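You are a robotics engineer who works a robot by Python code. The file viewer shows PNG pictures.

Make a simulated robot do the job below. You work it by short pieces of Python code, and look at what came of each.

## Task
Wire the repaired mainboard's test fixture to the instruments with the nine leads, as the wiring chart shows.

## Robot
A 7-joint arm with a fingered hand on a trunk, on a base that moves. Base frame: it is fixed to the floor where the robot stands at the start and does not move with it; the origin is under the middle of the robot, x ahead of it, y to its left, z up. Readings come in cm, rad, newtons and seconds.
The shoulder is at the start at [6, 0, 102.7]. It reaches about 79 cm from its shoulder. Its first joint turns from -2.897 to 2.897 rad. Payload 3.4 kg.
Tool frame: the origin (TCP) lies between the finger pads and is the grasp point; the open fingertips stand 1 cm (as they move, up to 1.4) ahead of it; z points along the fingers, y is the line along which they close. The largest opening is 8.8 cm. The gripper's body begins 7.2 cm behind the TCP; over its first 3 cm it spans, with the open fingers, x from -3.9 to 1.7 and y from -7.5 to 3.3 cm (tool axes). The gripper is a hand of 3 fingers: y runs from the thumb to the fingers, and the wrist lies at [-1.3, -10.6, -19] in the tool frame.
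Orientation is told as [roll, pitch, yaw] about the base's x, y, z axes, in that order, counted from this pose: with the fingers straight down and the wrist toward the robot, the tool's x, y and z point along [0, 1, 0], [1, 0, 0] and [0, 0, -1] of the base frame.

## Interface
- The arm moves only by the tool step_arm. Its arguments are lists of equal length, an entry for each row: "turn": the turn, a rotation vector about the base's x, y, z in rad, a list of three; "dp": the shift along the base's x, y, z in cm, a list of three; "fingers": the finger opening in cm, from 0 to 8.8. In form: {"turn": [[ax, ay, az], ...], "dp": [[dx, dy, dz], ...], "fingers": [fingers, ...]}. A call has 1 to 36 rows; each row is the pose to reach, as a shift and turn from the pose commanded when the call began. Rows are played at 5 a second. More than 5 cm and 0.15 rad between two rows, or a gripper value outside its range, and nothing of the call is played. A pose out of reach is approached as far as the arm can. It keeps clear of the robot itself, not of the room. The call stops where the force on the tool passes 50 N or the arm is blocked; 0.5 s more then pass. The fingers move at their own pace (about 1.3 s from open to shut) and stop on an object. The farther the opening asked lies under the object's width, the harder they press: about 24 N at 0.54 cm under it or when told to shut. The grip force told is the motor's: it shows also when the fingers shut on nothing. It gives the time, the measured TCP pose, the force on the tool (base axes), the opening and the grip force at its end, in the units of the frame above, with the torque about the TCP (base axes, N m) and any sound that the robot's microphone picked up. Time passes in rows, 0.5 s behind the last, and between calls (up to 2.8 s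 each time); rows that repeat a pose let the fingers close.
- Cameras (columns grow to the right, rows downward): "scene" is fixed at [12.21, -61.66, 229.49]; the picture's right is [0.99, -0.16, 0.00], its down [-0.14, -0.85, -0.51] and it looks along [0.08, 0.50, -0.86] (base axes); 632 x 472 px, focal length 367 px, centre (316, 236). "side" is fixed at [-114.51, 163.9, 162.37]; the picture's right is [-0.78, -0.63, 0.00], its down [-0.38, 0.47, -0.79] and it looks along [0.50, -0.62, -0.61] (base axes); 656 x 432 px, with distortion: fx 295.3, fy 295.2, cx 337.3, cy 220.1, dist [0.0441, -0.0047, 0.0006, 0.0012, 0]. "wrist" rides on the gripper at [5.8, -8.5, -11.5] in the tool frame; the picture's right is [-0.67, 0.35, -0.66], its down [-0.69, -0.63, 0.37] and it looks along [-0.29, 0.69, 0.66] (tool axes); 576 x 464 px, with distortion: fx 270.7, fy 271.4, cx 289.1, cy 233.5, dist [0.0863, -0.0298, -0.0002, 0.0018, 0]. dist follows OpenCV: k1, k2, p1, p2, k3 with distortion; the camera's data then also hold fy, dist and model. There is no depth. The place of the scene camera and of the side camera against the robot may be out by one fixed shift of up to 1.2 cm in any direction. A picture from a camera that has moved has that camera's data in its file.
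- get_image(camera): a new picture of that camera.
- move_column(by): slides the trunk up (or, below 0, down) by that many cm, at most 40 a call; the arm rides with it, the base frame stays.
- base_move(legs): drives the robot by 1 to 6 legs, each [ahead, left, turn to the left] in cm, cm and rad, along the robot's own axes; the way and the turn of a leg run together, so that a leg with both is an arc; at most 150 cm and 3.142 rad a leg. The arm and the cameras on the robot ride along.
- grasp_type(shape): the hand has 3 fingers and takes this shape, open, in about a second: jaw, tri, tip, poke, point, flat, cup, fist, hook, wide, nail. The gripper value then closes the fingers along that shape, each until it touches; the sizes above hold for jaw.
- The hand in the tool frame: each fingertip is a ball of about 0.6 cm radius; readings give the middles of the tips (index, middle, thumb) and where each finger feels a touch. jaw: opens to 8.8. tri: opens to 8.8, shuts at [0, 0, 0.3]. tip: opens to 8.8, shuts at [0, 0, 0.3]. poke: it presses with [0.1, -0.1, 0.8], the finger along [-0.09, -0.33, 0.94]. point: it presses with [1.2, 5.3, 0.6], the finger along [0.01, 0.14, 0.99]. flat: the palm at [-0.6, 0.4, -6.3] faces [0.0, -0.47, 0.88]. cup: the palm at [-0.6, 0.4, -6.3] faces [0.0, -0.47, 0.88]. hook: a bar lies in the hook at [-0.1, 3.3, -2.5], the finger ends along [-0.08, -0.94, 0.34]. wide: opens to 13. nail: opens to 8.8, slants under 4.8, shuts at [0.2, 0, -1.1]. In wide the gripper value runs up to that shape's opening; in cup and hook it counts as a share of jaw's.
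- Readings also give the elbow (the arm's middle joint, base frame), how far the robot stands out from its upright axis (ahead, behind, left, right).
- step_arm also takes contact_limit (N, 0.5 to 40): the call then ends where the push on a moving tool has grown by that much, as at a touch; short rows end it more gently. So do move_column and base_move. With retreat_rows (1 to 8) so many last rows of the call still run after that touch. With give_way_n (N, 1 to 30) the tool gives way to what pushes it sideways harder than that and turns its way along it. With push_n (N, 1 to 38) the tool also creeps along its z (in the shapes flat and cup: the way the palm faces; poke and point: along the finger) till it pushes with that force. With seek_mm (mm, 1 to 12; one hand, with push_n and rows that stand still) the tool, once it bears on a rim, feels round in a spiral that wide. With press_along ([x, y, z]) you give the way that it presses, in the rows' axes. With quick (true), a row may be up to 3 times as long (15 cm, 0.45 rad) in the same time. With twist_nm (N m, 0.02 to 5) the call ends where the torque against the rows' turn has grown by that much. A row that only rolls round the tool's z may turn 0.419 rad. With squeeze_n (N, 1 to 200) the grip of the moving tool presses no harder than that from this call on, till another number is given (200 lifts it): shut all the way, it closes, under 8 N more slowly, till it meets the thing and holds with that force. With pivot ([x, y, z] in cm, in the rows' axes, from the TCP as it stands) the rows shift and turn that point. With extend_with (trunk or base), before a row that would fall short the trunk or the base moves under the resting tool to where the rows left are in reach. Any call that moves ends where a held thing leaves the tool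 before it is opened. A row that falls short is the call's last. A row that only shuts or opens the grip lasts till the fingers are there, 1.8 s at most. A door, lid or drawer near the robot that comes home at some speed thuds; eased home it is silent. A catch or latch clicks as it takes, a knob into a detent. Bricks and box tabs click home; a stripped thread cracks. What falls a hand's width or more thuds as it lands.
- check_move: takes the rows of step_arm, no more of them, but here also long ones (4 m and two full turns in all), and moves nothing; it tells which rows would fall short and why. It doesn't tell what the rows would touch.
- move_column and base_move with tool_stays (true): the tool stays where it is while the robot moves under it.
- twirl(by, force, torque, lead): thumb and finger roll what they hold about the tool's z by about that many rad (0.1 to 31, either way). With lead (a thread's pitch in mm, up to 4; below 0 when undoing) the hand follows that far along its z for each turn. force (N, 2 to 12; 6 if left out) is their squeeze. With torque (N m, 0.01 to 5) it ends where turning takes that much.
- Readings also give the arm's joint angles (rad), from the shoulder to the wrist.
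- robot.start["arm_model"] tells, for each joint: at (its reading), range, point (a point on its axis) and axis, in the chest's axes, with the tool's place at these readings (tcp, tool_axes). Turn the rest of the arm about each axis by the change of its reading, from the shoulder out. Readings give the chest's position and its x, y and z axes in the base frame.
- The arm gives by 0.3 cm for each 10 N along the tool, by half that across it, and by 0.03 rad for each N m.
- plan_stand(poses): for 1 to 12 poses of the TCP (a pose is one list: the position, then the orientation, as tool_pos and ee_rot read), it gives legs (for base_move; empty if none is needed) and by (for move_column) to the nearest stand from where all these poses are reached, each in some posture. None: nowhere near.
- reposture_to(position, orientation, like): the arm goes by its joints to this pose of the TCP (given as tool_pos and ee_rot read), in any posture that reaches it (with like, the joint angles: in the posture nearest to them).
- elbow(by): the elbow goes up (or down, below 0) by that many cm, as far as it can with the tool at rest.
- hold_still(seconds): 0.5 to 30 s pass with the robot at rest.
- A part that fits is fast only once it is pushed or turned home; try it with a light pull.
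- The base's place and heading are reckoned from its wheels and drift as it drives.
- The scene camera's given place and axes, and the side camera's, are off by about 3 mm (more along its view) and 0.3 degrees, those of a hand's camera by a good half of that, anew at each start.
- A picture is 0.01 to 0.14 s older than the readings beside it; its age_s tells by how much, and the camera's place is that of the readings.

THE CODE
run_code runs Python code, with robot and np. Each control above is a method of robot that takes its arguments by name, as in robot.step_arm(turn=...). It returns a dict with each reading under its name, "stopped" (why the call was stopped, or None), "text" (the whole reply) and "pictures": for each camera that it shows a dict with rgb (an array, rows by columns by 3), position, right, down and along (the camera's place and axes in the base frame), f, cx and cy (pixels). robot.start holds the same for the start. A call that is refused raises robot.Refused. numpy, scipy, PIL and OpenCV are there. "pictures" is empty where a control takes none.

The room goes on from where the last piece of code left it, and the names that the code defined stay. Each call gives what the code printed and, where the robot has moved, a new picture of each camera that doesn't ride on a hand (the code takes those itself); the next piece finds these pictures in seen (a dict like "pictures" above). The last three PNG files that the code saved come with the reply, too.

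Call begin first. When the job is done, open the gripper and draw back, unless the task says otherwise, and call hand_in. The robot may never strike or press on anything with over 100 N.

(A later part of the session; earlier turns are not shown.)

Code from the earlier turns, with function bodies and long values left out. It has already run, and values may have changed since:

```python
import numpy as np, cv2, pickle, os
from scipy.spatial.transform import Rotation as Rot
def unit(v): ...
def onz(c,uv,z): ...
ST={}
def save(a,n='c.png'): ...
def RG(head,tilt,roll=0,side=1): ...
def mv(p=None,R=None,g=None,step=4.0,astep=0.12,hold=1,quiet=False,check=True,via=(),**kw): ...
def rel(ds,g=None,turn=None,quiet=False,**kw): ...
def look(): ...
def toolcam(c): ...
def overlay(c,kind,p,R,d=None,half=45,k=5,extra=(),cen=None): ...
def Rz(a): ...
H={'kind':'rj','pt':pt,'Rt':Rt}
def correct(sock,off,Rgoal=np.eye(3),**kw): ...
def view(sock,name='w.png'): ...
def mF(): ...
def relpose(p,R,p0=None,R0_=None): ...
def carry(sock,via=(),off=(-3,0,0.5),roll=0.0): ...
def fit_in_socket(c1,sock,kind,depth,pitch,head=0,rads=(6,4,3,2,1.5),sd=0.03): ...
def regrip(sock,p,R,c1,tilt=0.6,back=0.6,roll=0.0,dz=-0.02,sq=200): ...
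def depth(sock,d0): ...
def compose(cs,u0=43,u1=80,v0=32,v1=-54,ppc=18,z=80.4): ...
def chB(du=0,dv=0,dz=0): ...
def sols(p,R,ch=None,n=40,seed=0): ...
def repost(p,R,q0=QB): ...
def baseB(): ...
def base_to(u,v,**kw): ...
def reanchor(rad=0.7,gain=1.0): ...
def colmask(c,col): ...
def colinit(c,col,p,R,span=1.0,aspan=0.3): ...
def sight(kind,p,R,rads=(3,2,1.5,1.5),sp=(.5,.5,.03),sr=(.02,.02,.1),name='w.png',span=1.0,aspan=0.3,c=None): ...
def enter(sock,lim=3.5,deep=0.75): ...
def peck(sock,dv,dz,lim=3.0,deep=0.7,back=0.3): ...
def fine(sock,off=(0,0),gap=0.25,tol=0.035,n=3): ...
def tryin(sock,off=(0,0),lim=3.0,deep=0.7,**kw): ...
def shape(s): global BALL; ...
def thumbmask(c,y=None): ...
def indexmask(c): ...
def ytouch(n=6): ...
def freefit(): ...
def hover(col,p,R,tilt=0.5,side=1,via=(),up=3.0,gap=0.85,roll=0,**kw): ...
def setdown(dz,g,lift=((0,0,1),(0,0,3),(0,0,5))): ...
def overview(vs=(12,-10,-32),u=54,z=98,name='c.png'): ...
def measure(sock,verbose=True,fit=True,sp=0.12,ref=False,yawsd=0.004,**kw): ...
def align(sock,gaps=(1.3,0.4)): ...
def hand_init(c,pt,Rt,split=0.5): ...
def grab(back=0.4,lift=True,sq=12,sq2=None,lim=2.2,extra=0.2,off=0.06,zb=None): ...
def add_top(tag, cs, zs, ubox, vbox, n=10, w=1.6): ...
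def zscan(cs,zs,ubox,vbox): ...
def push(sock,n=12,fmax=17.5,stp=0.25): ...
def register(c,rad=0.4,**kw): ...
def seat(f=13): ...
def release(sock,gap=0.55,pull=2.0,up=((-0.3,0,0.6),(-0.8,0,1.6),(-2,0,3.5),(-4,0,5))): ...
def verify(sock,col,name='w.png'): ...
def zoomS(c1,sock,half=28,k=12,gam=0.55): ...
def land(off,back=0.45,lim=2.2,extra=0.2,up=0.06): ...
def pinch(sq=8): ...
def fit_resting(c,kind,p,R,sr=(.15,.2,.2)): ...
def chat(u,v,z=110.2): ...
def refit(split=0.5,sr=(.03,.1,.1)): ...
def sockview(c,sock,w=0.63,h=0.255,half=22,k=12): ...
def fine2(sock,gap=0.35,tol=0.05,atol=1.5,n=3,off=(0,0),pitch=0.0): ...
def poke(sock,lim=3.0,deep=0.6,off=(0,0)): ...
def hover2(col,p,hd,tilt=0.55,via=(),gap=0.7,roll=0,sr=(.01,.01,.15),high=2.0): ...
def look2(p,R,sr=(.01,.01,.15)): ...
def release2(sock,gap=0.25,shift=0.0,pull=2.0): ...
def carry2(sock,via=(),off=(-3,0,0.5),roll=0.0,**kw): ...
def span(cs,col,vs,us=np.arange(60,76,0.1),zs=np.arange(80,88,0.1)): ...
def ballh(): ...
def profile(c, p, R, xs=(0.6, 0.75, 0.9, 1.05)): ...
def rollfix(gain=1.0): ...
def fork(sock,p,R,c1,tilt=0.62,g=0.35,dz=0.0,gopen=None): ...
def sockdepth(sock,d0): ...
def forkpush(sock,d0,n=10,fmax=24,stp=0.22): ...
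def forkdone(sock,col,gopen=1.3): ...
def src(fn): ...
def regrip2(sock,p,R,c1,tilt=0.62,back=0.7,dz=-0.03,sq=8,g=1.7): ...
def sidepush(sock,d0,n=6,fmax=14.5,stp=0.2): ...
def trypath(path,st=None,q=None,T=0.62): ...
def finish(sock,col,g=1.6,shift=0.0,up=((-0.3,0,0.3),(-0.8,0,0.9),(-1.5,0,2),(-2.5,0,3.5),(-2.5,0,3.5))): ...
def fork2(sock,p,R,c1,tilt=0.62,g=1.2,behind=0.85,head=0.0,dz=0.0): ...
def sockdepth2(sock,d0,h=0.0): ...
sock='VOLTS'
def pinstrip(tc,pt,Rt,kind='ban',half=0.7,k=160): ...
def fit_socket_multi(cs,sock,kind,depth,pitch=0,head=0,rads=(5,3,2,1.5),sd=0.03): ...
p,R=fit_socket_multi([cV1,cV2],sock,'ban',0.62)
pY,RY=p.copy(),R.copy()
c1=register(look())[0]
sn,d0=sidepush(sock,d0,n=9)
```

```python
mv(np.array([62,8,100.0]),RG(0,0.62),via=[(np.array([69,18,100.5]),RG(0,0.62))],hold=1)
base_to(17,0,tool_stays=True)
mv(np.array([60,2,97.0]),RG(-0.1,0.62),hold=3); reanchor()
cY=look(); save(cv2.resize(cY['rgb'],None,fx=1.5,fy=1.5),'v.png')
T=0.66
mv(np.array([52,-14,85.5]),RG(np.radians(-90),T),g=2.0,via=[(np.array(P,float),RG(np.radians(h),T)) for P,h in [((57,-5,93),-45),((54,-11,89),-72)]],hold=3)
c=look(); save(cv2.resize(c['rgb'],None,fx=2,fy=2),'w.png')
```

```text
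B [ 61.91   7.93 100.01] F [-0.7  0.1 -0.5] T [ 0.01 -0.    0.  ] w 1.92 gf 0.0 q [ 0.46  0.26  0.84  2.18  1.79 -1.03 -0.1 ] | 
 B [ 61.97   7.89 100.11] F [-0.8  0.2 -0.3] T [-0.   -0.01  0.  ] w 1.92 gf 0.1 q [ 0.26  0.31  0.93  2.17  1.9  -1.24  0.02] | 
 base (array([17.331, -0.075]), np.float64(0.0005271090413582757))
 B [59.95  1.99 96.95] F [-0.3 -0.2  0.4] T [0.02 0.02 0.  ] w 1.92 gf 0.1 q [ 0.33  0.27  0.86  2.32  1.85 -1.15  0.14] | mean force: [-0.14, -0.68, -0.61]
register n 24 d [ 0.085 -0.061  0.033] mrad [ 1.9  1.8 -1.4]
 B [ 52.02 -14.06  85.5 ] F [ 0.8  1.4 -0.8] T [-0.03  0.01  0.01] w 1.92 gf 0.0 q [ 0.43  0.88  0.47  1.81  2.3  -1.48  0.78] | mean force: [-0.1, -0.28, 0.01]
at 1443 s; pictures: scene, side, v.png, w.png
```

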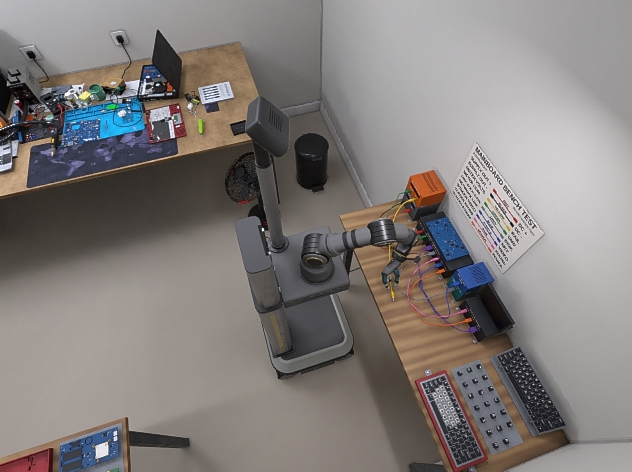

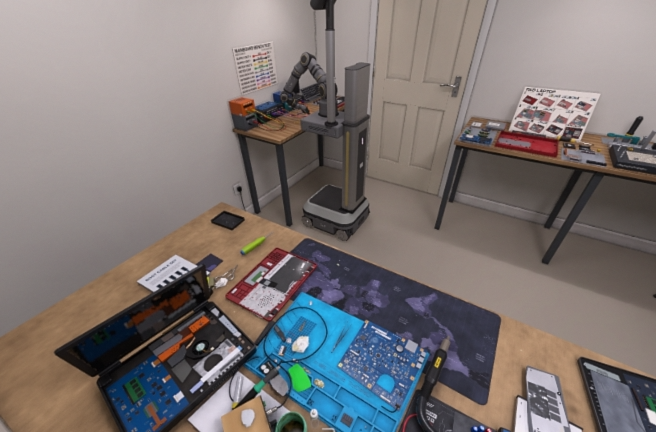

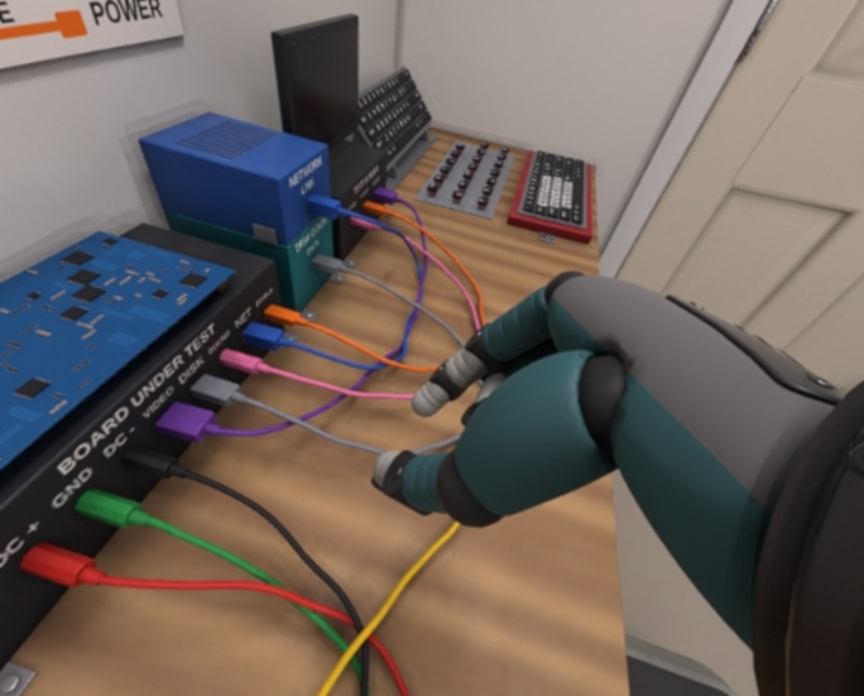

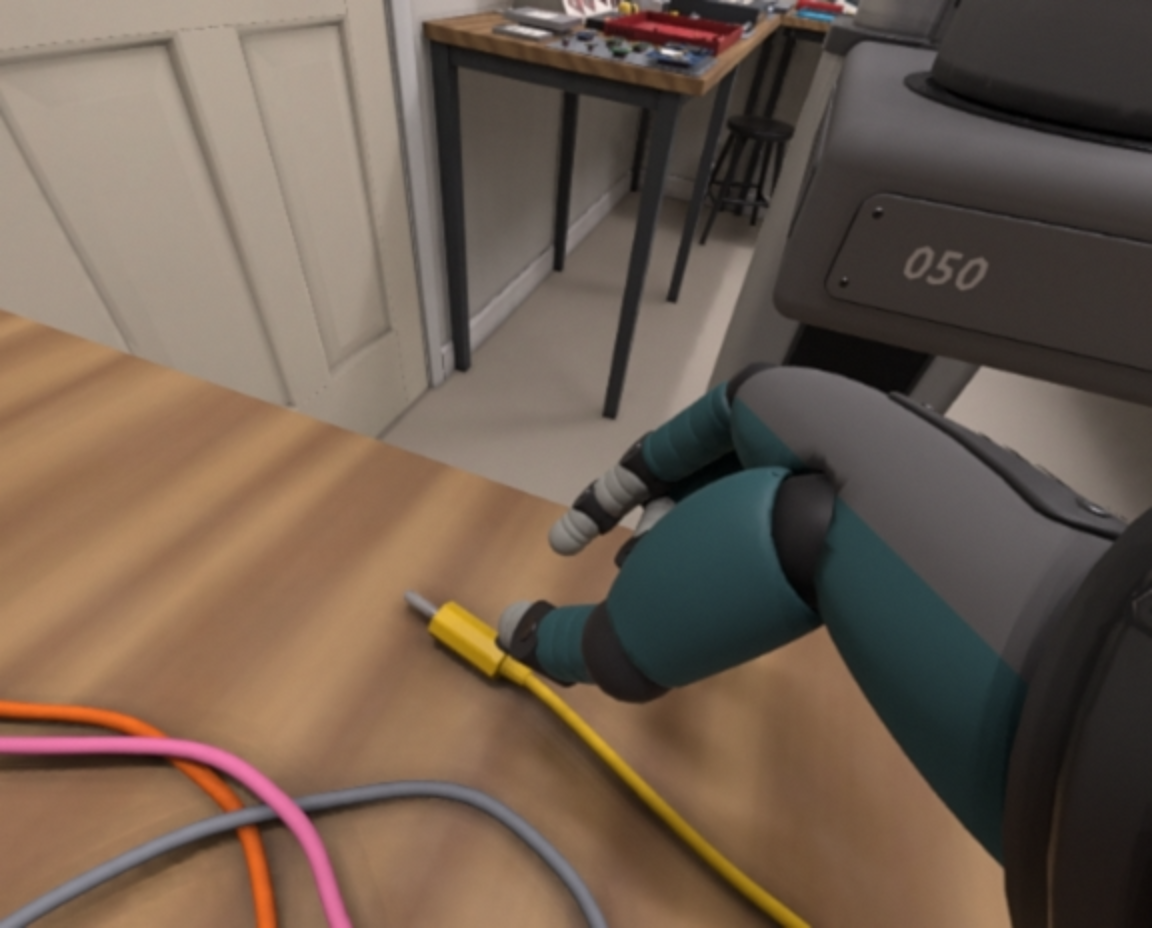

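```python
H.update(tilt=T,side=1,col='yellow',kind='ban')
tip_=onz(c,(405/2,594/2),80.62); mid=onz(c,(468/2,638/2),80.62); ax=unit(tip_-mid); hd=np.arctan2(ax[1],ax[0])
look2(tip_-ax*3.02,Rz(hd)); look2(H['p'],H['R'])
pg=land((0,0,0),back=0.65,lim=3.0,extra=0.25,up=0.0)
r=rel([[0,0,-0.04]]*3); print(mF())
look2(H['p'],H['R'],sr=(.01,.01,.05))
o=pinch(7); print(ballh(),mF())
rel([[0,0,0],[0,0,0.4],[0,0,1.0],[0,0,2],[0,0,2],[0,0,2]],squeeze_n=7)
o1=refit(0.4,sr=(.02,.1,.02)); print(ballh())
save(np.hstack([o,o1]),'w.png')
```

```text
plug [ 52.28 -16.69  80.62] [-101.5    0.     0. ] (48, 0.16)
 plug [ 52.28 -16.7   80.62] [-101.5    0.    -0. ] (46, 0.18)
 B [ 52.39 -15.77  81.02] F [-0.9 -0.4  1.5] T [-0.01 -0.02 -0.03] w 2.0 gf 0.0 q [ 0.45  1.07  0.4   1.6   2.36 -1.49  0.81] | touch: [[-0.37, 1.63, 0.87], -, [-0.38, -1.92, 0.97]] ; stopped in row 10: the force on the tool changed by as much as was asked; the commanded pose now lies on the row's line, as far along as the tool got
 B [ 52.4  -15.77  81.04] F [-0.1 -0.9  3.1] T [-0.   -0.08  0.03] w 2.29 gf 0.0 q [ 0.45  1.07  0.4   1.6   2.36 -1.48  0.82] | mean force: [0.19, -0.65, 2.16] ; touch: [-, -, [-0.54, -1.81, 0.9]]
[ 0.087 -0.672  2.16 ]
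 plug [ 52.27 -16.65  80.62] [-101.7    0.1   -0. ] (27, 0.18)
 B [ 52.48 -15.99  81.01] F [-0.8 -0.5  1.9] T [-0.01  0.02 -0.01] w 1.12 gf 3.2 q [ 0.45  1.08  0.4   1.6   2.35 -1.49  0.81] | mean force: [0.5, 0.19, 1.34] ; touch: [[0.02, 0.61, 0.41], -, [-0.02, -0.6, 0.36]]
 in tool [0.478 0.012 0.679] axis [0.789 0.012 0.614] | bench tip [ 51.68  -19.721  80.77 ] head/pitch/roll deg [-102.     0.    -0.1]
(56, 0.16) touch [0.005 0.033] [[-0.02, 1.11, 0.28], [-0.77, -0.26, -4.55], [-0.04, -1.05, 0.16]]
(0.01, -0.62) [0.523 0.11  1.34 ]
 B [ 52.42 -15.91  82.85] F [ 1.1  0.2 -0.3] T [-0.03  0.04  0.01] w 1.12 gf 3.0 q [ 0.46  1.01  0.42  1.63  2.37 -1.51  0.8 ] | mean force: [-0.36, 0.06, -0.04] ; touch: [[-0.02, 0.68, 0.36], -, [-0.06, -0.57, 0.3]]
 in tool [0.452 0.035 0.801] axis [0.774 0.006 0.633] | bench tip [ 51.612 -19.693  82.423] head/pitch/roll deg [-101.6    1.4   -0.1]
(61, 0.2) touch [0.03  0.033] [[0.1, 1.03, 0.29], [-0.77, -0.26, -4.55], [-0.04, -1.05, 0.16]]
(0.11, -0.67)
at 1451 s; pictures: scene, side, w.png
```

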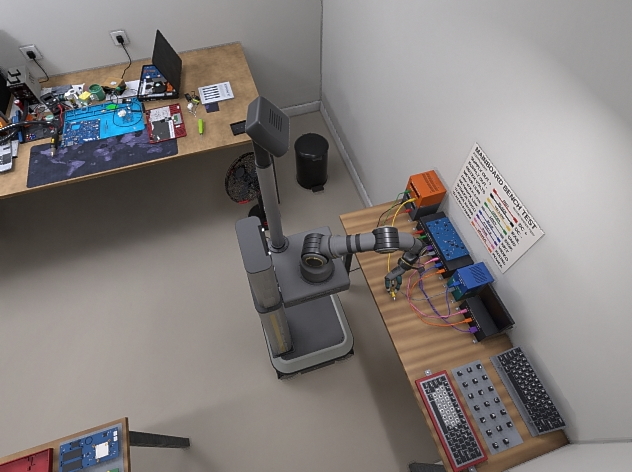

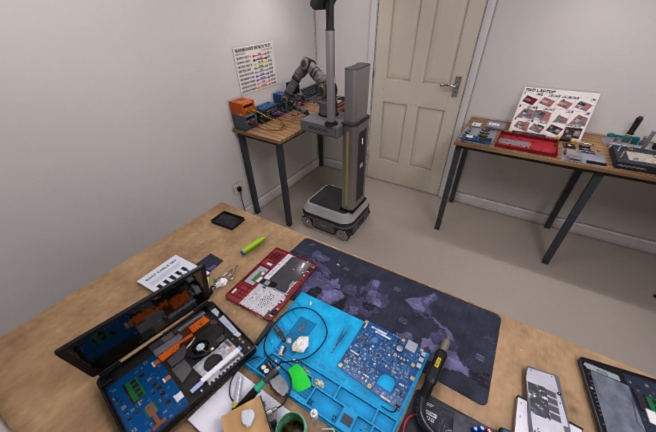

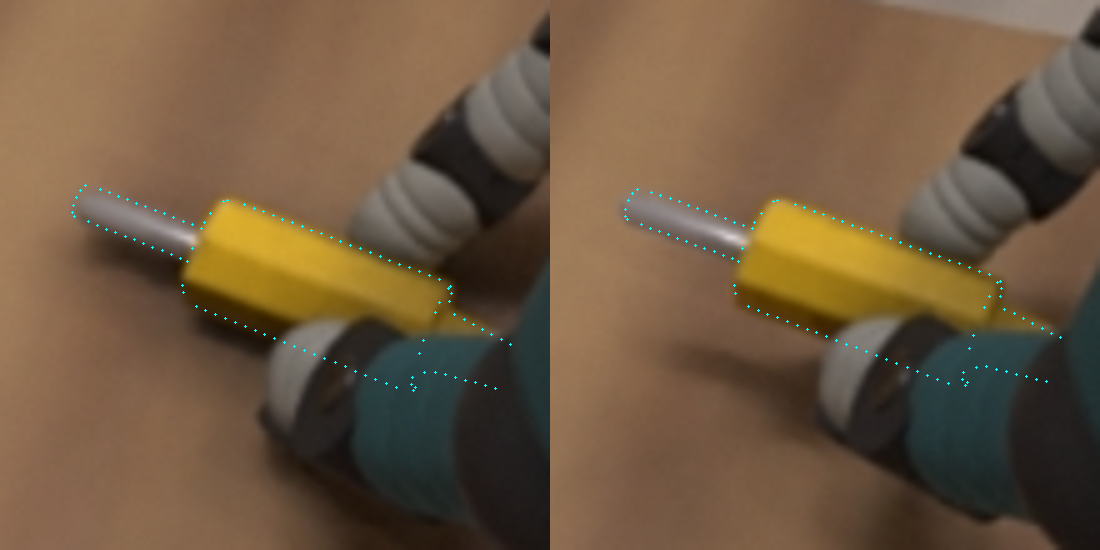

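```python
sock='RAIL'
via=[(np.array(P,float),RG(np.radians(h),T)) for P,h in [((53,-15,84.5),-92),((56,-12.5,85.5),-70),((61,-6,86),-42),((65.5,2.5,86.5),-14)]]
mv(np.array([68.8,8.5,86.5]),RG(0.0,T),via=via,step=2.5,astep=0.09,hold=2)
o=refit(0.4); print(ballh())
save(np.hstack([o,cv2.resize(look()['rgb'],(683,550))]),'w.png')
s=robot.get_image(camera='scene')['pictures']['scene']['rgb']
save(cv2.resize(s[170:310,340:470],None,fx=6,fy=6,interpolation=cv2.INTER_CUBIC),'v.png')
```

```text
B [68.75  8.68 86.71] F [-0.5 -0.3 -0.1] T [-0.   -0.02 -0.02] w 0.95 gf 2.6 q [-0.02  0.87  0.59  1.88  1.52 -1.25  0.29] | mean force: [0.34, 0.28, -0.31] ; touch: [[0.12, 0.68, 0.33], -, [0.05, -0.61, 0.41]]
 in tool [0.478 0.049 0.83 ] axis [0.815 0.017 0.579] | bench tip [72.657  8.562 86.451] head/pitch/roll deg [-1.3 -2.  -0.2]
(58, 0.19) touch [0.032 0.04 ] [[0.1, 1.03, 0.29], [-0.77, -0.26, -4.55], [0.0, -1.05, 0.3]]
(0.16, -0.7)
at 1457 s; pictures: scene, side, w.png, v.png
```

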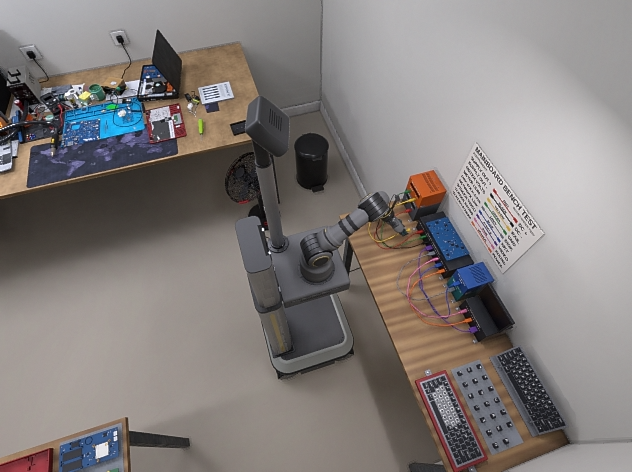

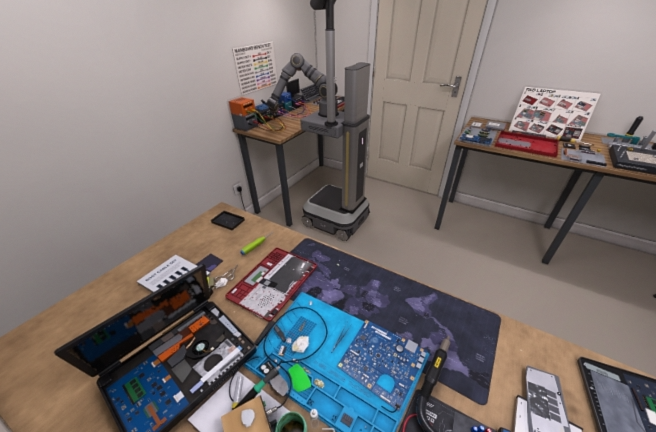

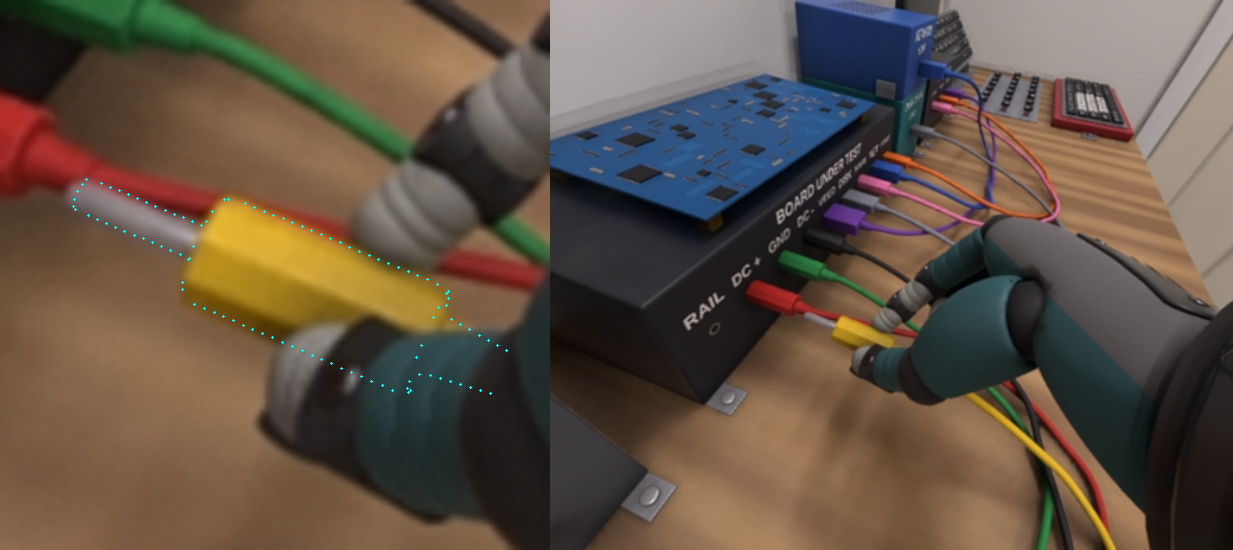

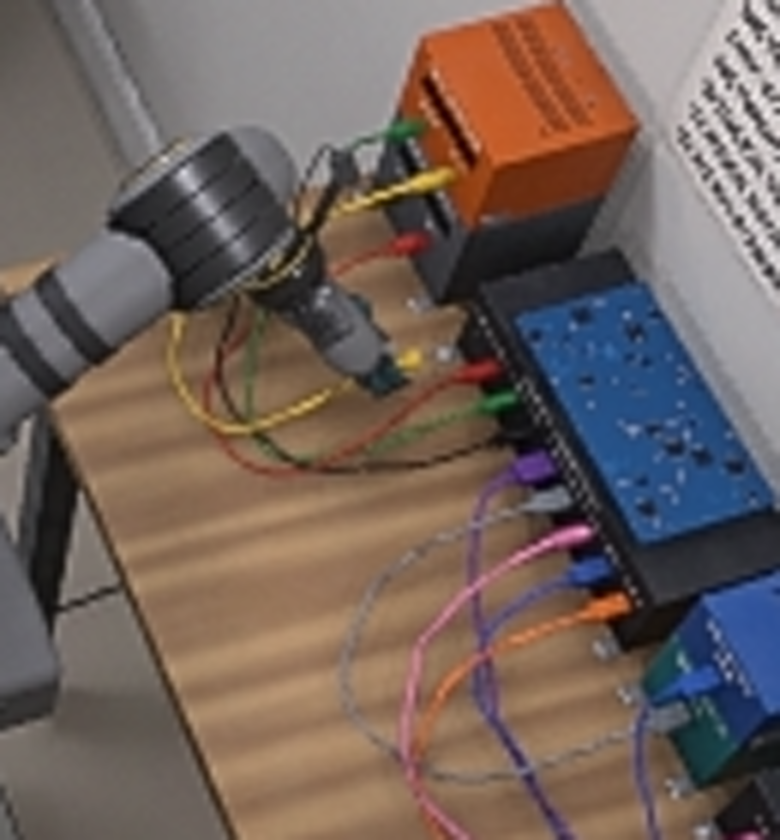

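```python
carry2(sock,via=[(np.array([70.5,10.1,86.0]),RG(0.01,0.64))],off=(-1.3,0,0.1),roll=0.0,step=1.0,contact_limit=3)
reanchor()
measure(sock,ref=True,yawsd=0.03,sp=0.2); print(ballh())
correct(sock,[-0.6,0,0],Rot.from_euler('y',0.01).as_matrix(),contact_limit=3); measure(sock,ref=True,yawsd=0.02)
view(sock)
im,n=pinstrip(toolcam(look()),H['pt'],H['Rt']); save(cv2.resize(im,None,fx=2,fy=2),'v.png')
```

```text
B [72.03 10.01 84.93] F [ 0.1 -0.3 -0.6] T [-0.02 -0.02 -0.01] w 0.89 gf 2.8 q [-0.06  0.98  0.56  1.69  1.52 -1.23  0.17] | mean force: [0.39, -0.1, -0.31] ; touch: [[-0.05, 0.66, 0.35], -, [0.08, -0.53, 0.39]]
register n 25 d [ 0.062  0.135 -0.175] mrad [-1.1  0.   0.1]
 tip [-1.33  0.01  0.1 ] hpr [-0.1 -2.6  0. ] (53, 0.21) lm 25 d [-0.  0.  0.] pt [0.49 0.05 0.78] ax [0.838 0.02  0.545] w 0.89 gf 2.8
(0.15, -0.69)
 tip [-0.52  0.02  0.05] hpr [ 0.3 -0.2 -0.2] (46, 0.2) lm 23 d [-0.04 -0.13  0.09] pt [0.5  0.04 0.77] ax [0.845 0.021 0.534] w 0.88 gf 3.4
at 1460 s; pictures: scene, side, w.png, v.png
```

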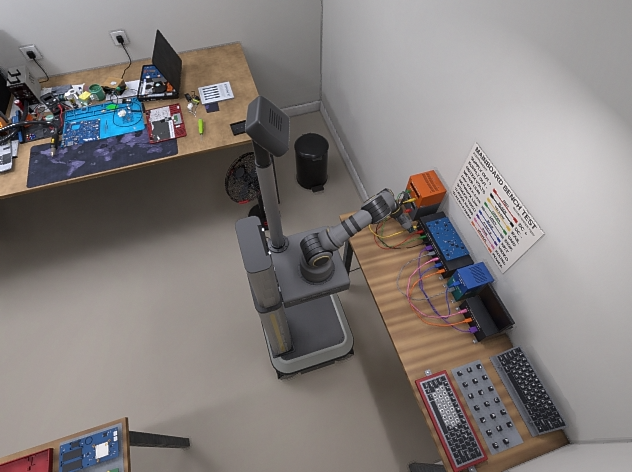

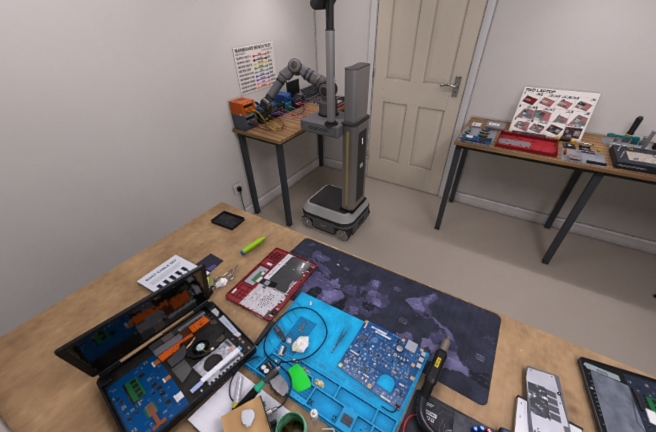

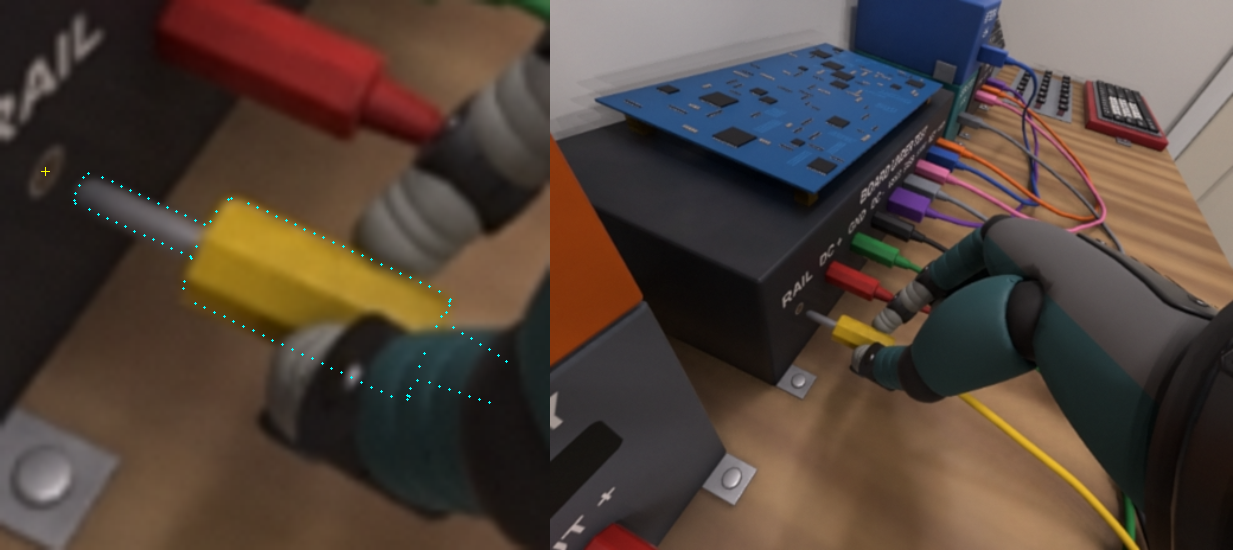

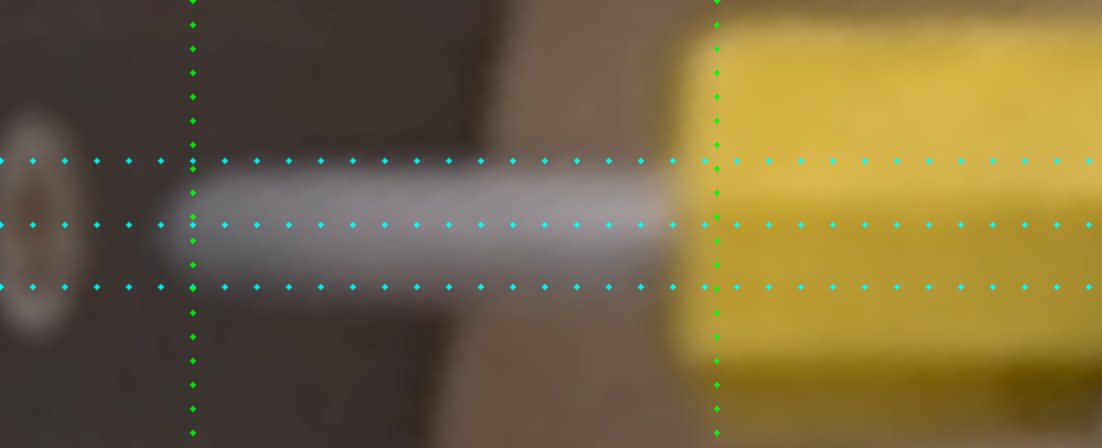

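```python
off=(-0.01,0.02)
fine2(sock,gap=0.35,pitch=0.3,tol=0.04,atol=2.0,off=off)
dep=poke(sock,lim=2.5,deep=0.7,off=off); print(dep,ballh())
```

```text
B [74.   10.09 84.74] F [ 0.4 -1.2 -0.3] T [ 0.01  0.02 -0.02] w 1.0 gf 4.3 q [-0.05  1.02  0.57  1.58  1.57 -1.22  0.03] | touch: [[-0.01, 0.75, 0.27], -, [0.03, -0.52, 0.34]] ; stopped in row 11: the force on the tool changed by as much as was asked; the commanded pose now lies on the row's line, as far along as the tool got
 tip [ 0.53 -0.08  0.01] hpr [ 0.3 -0.9 -0.2] (37, 0.24) lm 20 d [-0.02 -0.05  0.13] pt [0.44 0.05 0.83] ax [0.851 0.021 0.525] w 1.0 gf 4.3
0.5305613843921293 (0.22, -0.66)
at 1463 s; pictures: scene, side, w.png, z.png
```

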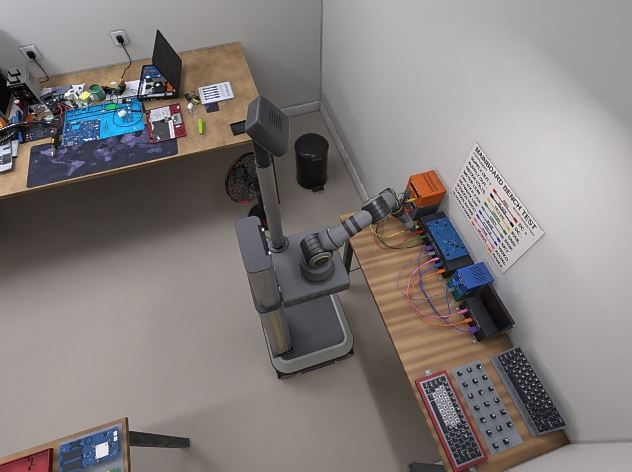

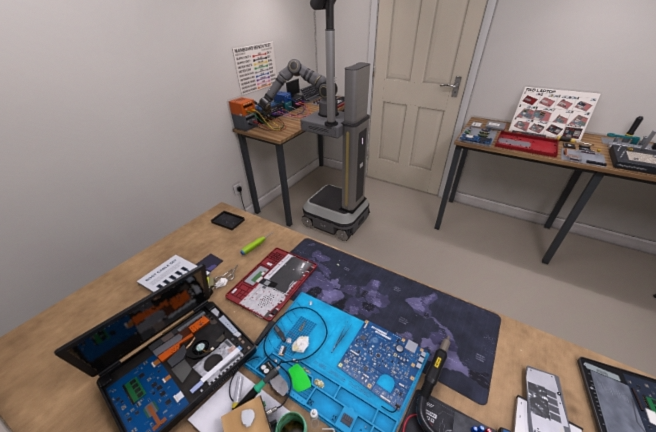

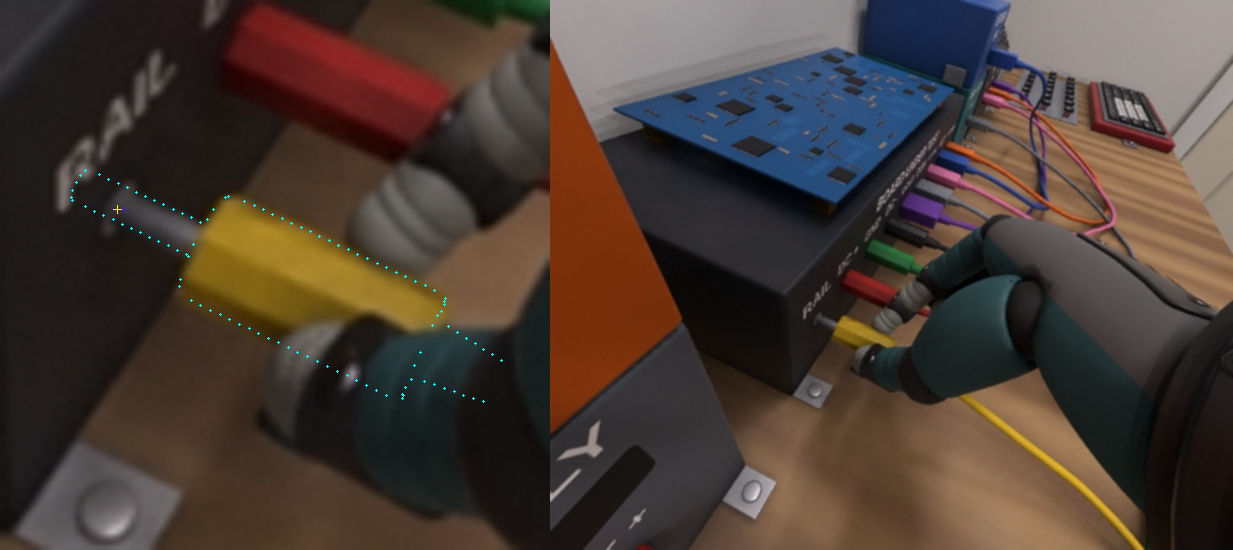

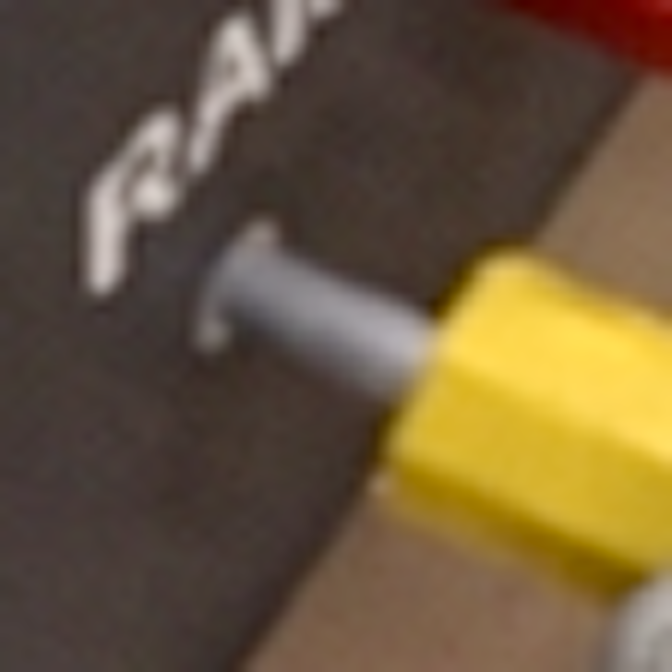

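```python
rel([[0,0.03,0],[-0.05,0.08,0],[-0.1,0.1,0],[-0.1,0.1,0]],g=1.6)
c1=register(look())[0]; c1['pmask']=thumbmask(c1); p,R=fit_in_socket(c1,sock,'ban',0.5,-0.06,0)
p,R,c1=regrip2(sock,p,R,c1,tilt=0.66,back=0.8,dz=0.0,g=1.6)
```

```text
B [73.88 10.27 84.7 ] F [ 0.8 -0.  -0.9] T [ 0.01 -0.   -0.02] w 1.5 gf 0.1 q [-0.05  1.02  0.57  1.58  1.57 -1.23  0.04] | 
register n 20 d [-0.009 -0.124  0.114] mrad [ 0.9 -0.4  0.3]
 depth 0.47 p [74.75 10.08 84.37] hpr [ 0.3 -1.8 -0.1] (43, 0.24)
 B [73.79 10.18 84.48] F [ 0.  -0.5 -0.1] T [-0.04  0.03  0.01] w 1.5 gf 0.0 q [-0.08  1.02  0.54  1.61  1.51 -1.24  0.18] | 
 regrip residual [-0.03 -0.04 -0.02]
 depth 0.48 p [74.75 10.08 84.35] hpr [ 0.3 -2.2 -0.1] (41, 0.17)
 tips [[73.96  8.74 84.39]
 [73.9  11.48 84.32]] want [73.95 10.08 84.32]
at 1466 s; pictures: scene, side, w.png
```

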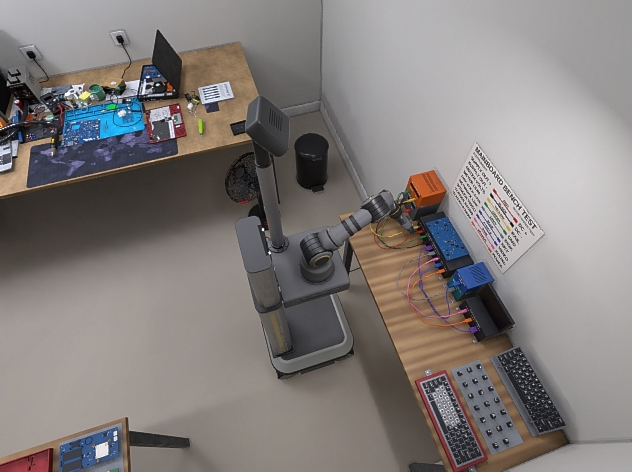

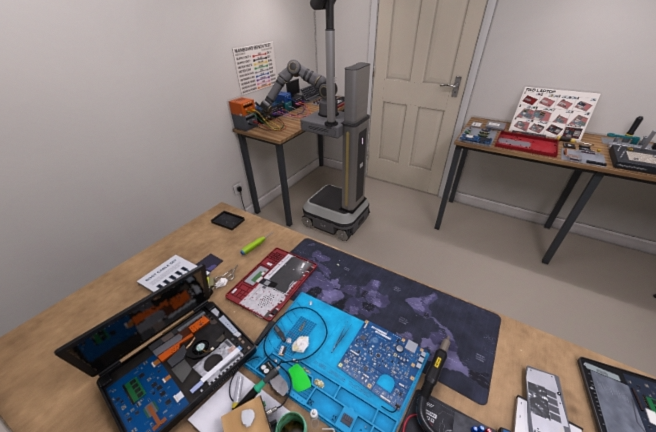

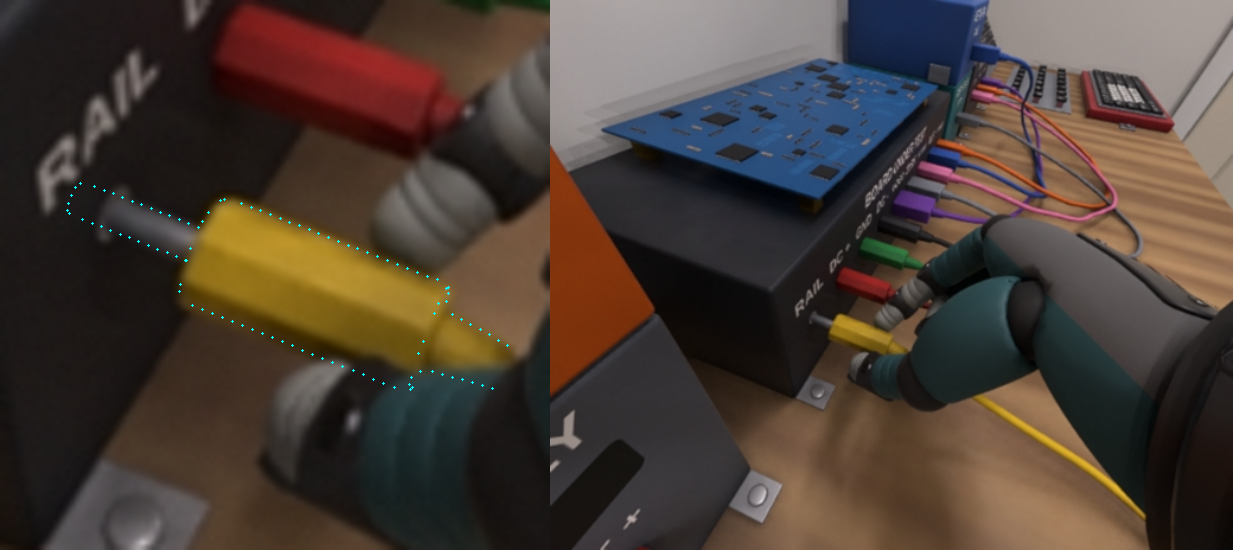

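```python
rel([[0,0,-0.06]]*4,g=0.0,squeeze_n=10)
rel([[0.04,0.01,0.07],[0.08,0.02,0.14],[0.08,0.02,0.14],[0.08,0.02,0.14]],squeeze_n=16); d0=sockdepth(sock,0.5)
rel([[0,0,0]]*3,g=0.0,squeeze_n=200,quiet=True)
sn,d0=sidepush(sock,d0,n=10)
```

```text
B [73.79 10.13 84.45] F [-0.7  0.4  0.5] T [-0.02 -0.01 -0.02] w 0.75 gf 10.5 q [-0.08  1.02  0.54  1.61  1.51 -1.24  0.18] | mean force: [0.55, 0.1, 0.36] ; touch: [[0.06, 0.61, 0.33], -, [-0.03, -0.62, 0.39]]
 B [73.86 10.02 84.58] F [-1.2 -0.5 -0.7] T [ 0.04 -0.01  0.  ] w 0.74 gf 15.7 q [-0.08  1.02  0.54  1.61  1.51 -1.24  0.18] | mean force: [-1.31, -0.59, 0.0] ; touch: [[0.04, 0.61, 0.37], -, [-0.13, -0.57, 0.37]]
 depth 0.46 p [74.74 10.12 84.33] hpr [-0.8 -2.8 -0. ] (39, 0.28)
 F [-3.8 -0.8  0.7] [[0.07, 0.63, 0.32], None, [-0.08, -0.53, 0.3]] 0.54 23.6 None  depth 0.48 p [74.76 10.11 84.3 ] hpr [-0.3 -3.4 -0.1] (34, 0.27)
 F [-7.  -0.7  0.9] [[0.05, 0.62, 0.4], None, [-0.05, -0.55, 0.29]] 0.53 23.7 None  depth 0.49 p [74.78 10.08 84.27] hpr [ 0.3 -4.1 -0.1] (34, 0.34)
 F [-9.  -1.6  1. ] [[0.02, 0.55, 0.27], None, [-0.19, -0.5, 0.31]] 0.53 24.1 None  depth 0.5 p [74.78 10.1  84.3 ] hpr [-0.2 -3.5 -0.1] (35, 0.27)
 F [-11.7  -1.4   1.1] [[-0.06, 0.62, 0.4], None, [-0.19, -0.49, 0.28]] 0.54 24.0 None  depth 0.53 p [74.81 10.05 84.32] hpr [ 1.1 -3.  -0.1] (28, 0.33)
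 F [-12.6  -0.6   2.1] [[-0.02, 0.62, 0.38], None, [-0.16, -0.5, 0.32]] 0.53 24.0 None  depth 0.75 p [75.03 10.08 84.37] hpr [ 0.5 -2.  -0.1] (27, 0.31)
 F [-15.2   0.2   2. ] [[0.03, 0.59, 0.35], None, [-0.15, -0.5, 0.37]] 0.54 23.7 None  depth 0.79 p [75.07 10.04 84.34] hpr [ 1.5 -2.9 -0.1] (26, 0.28)
[[74.63  9.27 84.57]
 [74.42 10.75 84.52]]
at 1476 s; pictures: scene, side, w.png
```

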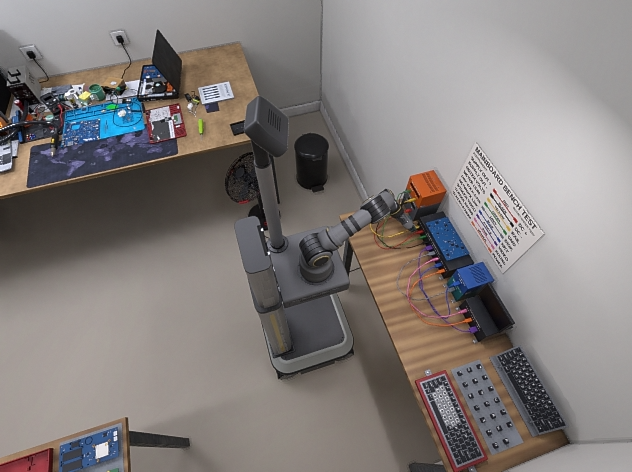

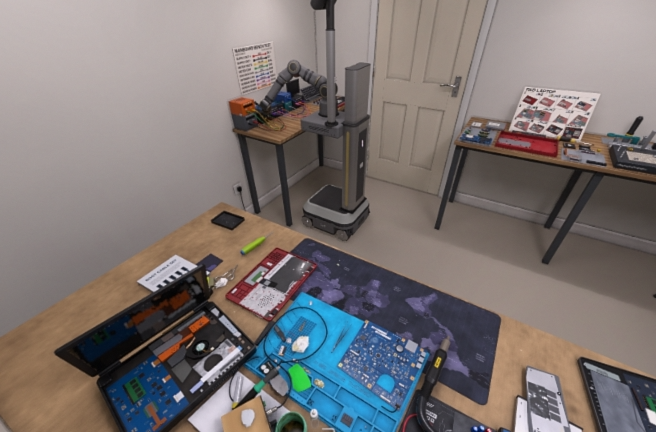

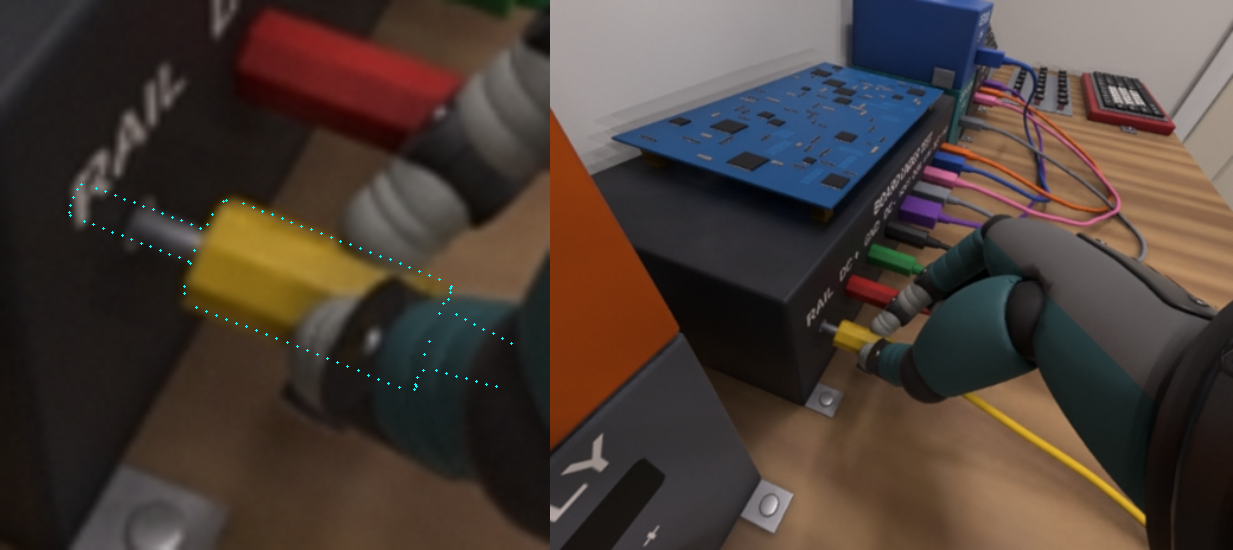

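```python
print(ST['r']['ft_torque'],mF())
for i in range(6):
    if mF()[0]>-1.5: break
    rel([[-np.clip(-mF()[0]*0.04,0.08,0.35),0,0]]*3)
rel([[0,0.03,0],[-0.05,0.08,0],[-0.1,0.1,0],[-0.1,0.1,0]],g=1.6)
d0,h0=sockdepth2(sock,0.79,0); cV1=H['c']
save(np.hstack([overlay(H['c'],H['kind'],H['p'],H['R'],half=55),cv2.resize(H['c']['rgb'],(683,550))]),'w.png')
```

```text
[-0.01, 0.02, -0.05] [-15.246   0.179   2.01 ]
 B [74.28 10.04 84.7 ] F [-10.8  -0.3   2.8] T [ 0.    0.07 -0.04] w 0.59 gf 24.3 q [-0.08  1.03  0.54  1.58  1.52 -1.24  0.15] | mean force: [-10.97, -2.44, 2.35] ; touch: [[0.05, 0.58, 0.42], -, [-0.08, -0.49, 0.38]]
 B [74.24 10.17 84.91] F [-2.7 -0.5  5. ] T [ 0.01 -0.01 -0.01] w 0.41 gf 23.6 q [-0.08  1.02  0.54  1.59  1.52 -1.24  0.16] | mean force: [-4.05, -0.88, 4.72] ; touch: [[-0.12, 0.54, 0.69], -, [-0.07, -0.59, 0.73]]
 B [74.21 10.16 84.92] F [ 0.4 -0.5  4.8] T [-0.01 -0.05  0.01] w 0.37 gf 23.8 q [-0.08  1.02  0.54  1.6   1.52 -1.24  0.17] | mean force: [-0.21, -0.66, 5.72] ; touch: [[-0.24, 0.54, 0.72], -, [-0.13, -0.66, 0.7]]
 B [74.17 10.16 84.63] F [-0.4 -0.1  0.9] T [-0.02  0.01  0.  ] w 1.51 gf 0.0 q [-0.09  1.03  0.54  1.6   1.51 -1.24  0.18] | 
 depth 0.78 p [75.06 10.13 84.37] hpr [-0.9 -2.2 -0.1] (44, 0.2)
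at 1480 s; pictures: scene, side, w.png
```

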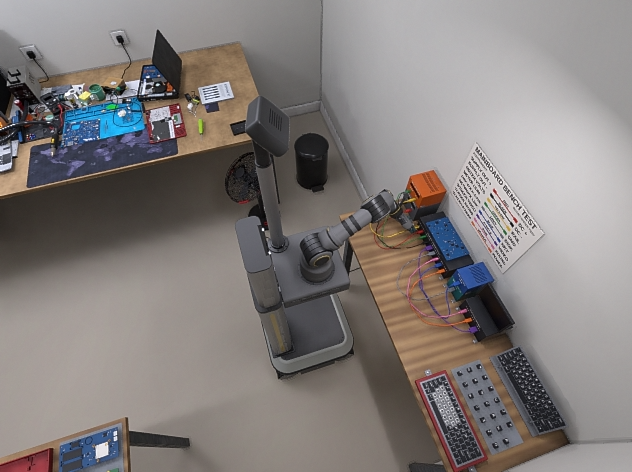

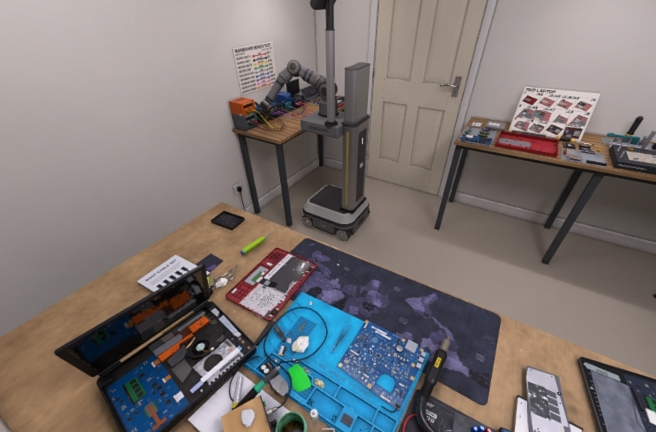

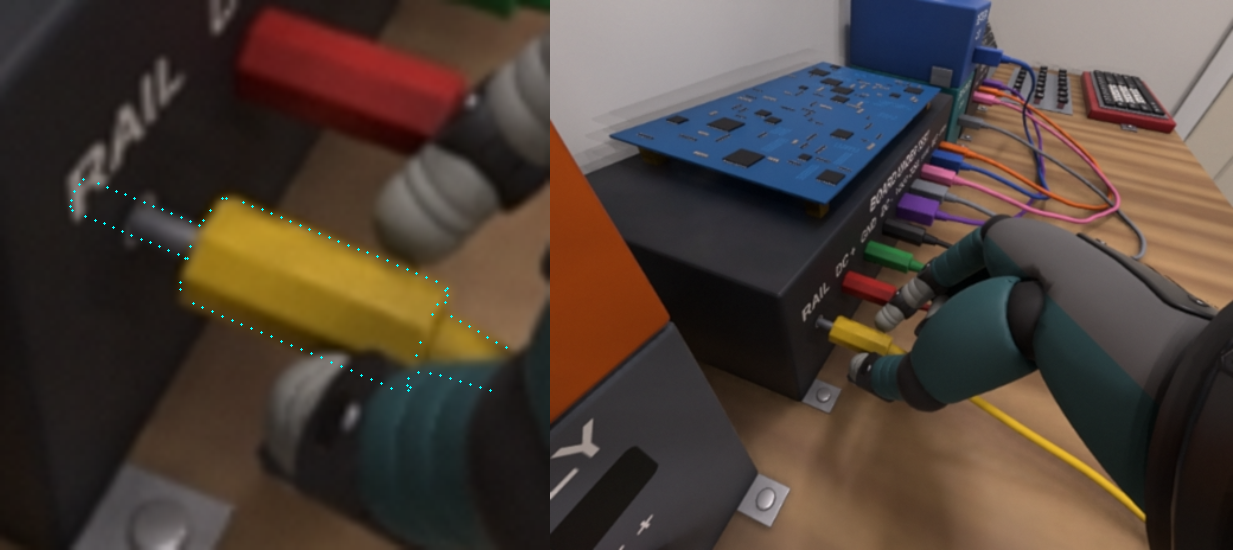

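```python
p,R,c1=regrip2(sock,H['p'],H['R'],H['c'],tilt=0.66,back=0.8,dz=-0.17,g=1.6)
rel([[0,0,0]]*4,g=0.0,squeeze_n=10)
d0=sockdepth(sock,0.78); c1=H['c']; print((c1['TP']+np.array(c1['tips'])@c1['TR'].T)[[0,2]].round(2))
rel([[0.0,0.0,0.07],[0.0,0.0,0.14],[0.0,0.0,0.14],[0.0,0.0,0.14]],squeeze_n=16); d0=sockdepth(sock,d0); c1=H['c']; print((c1['TP']+np.array(c1['tips'])@c1['TR'].T)[[0,2]].round(2))
save(np.hstack([overlay(H['c'],H['kind'],H['p'],H['R'],half=55),cv2.resize(H['c']['rgb'],(683,550))]),'w.png')
```

```text
B [73.88 10.28 84.23] F [ 1.2 -0.1  0.4] T [-0.02  0.03  0.01] w 1.51 gf 0.0 q [-0.09  1.03  0.53  1.6   1.51 -1.23  0.17] | 
 regrip residual [ 0.03 -0.01  0.  ]
 depth 0.79 p [75.07 10.11 84.35] hpr [-0.4 -2.7 -0.1] (45, 0.18)
 tips [[74.28  8.69 84.08]
 [74.21 11.67 84.12]] want [74.27 10.12 84.31]
 B [73.87 10.27 84.21] F [-0.  -0.9 -0.7] T [-0.   -0.03  0.01] w 0.66 gf 10.2 q [-0.09  1.03  0.53  1.6   1.51 -1.23  0.18] | mean force: [-0.18, -0.49, 0.2] ; touch: [[0.14, 0.54, 0.33], -, [-0.04, -0.54, 0.22]]
 depth 0.8 p [75.08 10.16 84.4 ] hpr [-1.7 -1.4 -0.1] (42, 0.25)
[[74.23  9.15 84.01]
 [74.06 11.14 84.18]]
 B [74.05 10.22 84.29] F [ 0.3 -0.9 -0.2] T [-0.02  0.01 -0.03] w 0.65 gf 16.0 q [-0.08  1.03  0.54  1.6   1.51 -1.23  0.17] | mean force: [-0.14, -1.19, -0.29] ; touch: [[0.23, 0.74, 0.32], -, [0.1, -0.65, 0.21]]
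 depth 1.0 p [75.28 10.11 84.48] hpr [-0.4  0.7 -0.1] (44, 0.24)
[[74.48  9.17 84.17]
 [74.23 11.11 84.25]]
at 1484 s; pictures: scene, side, w.png
```

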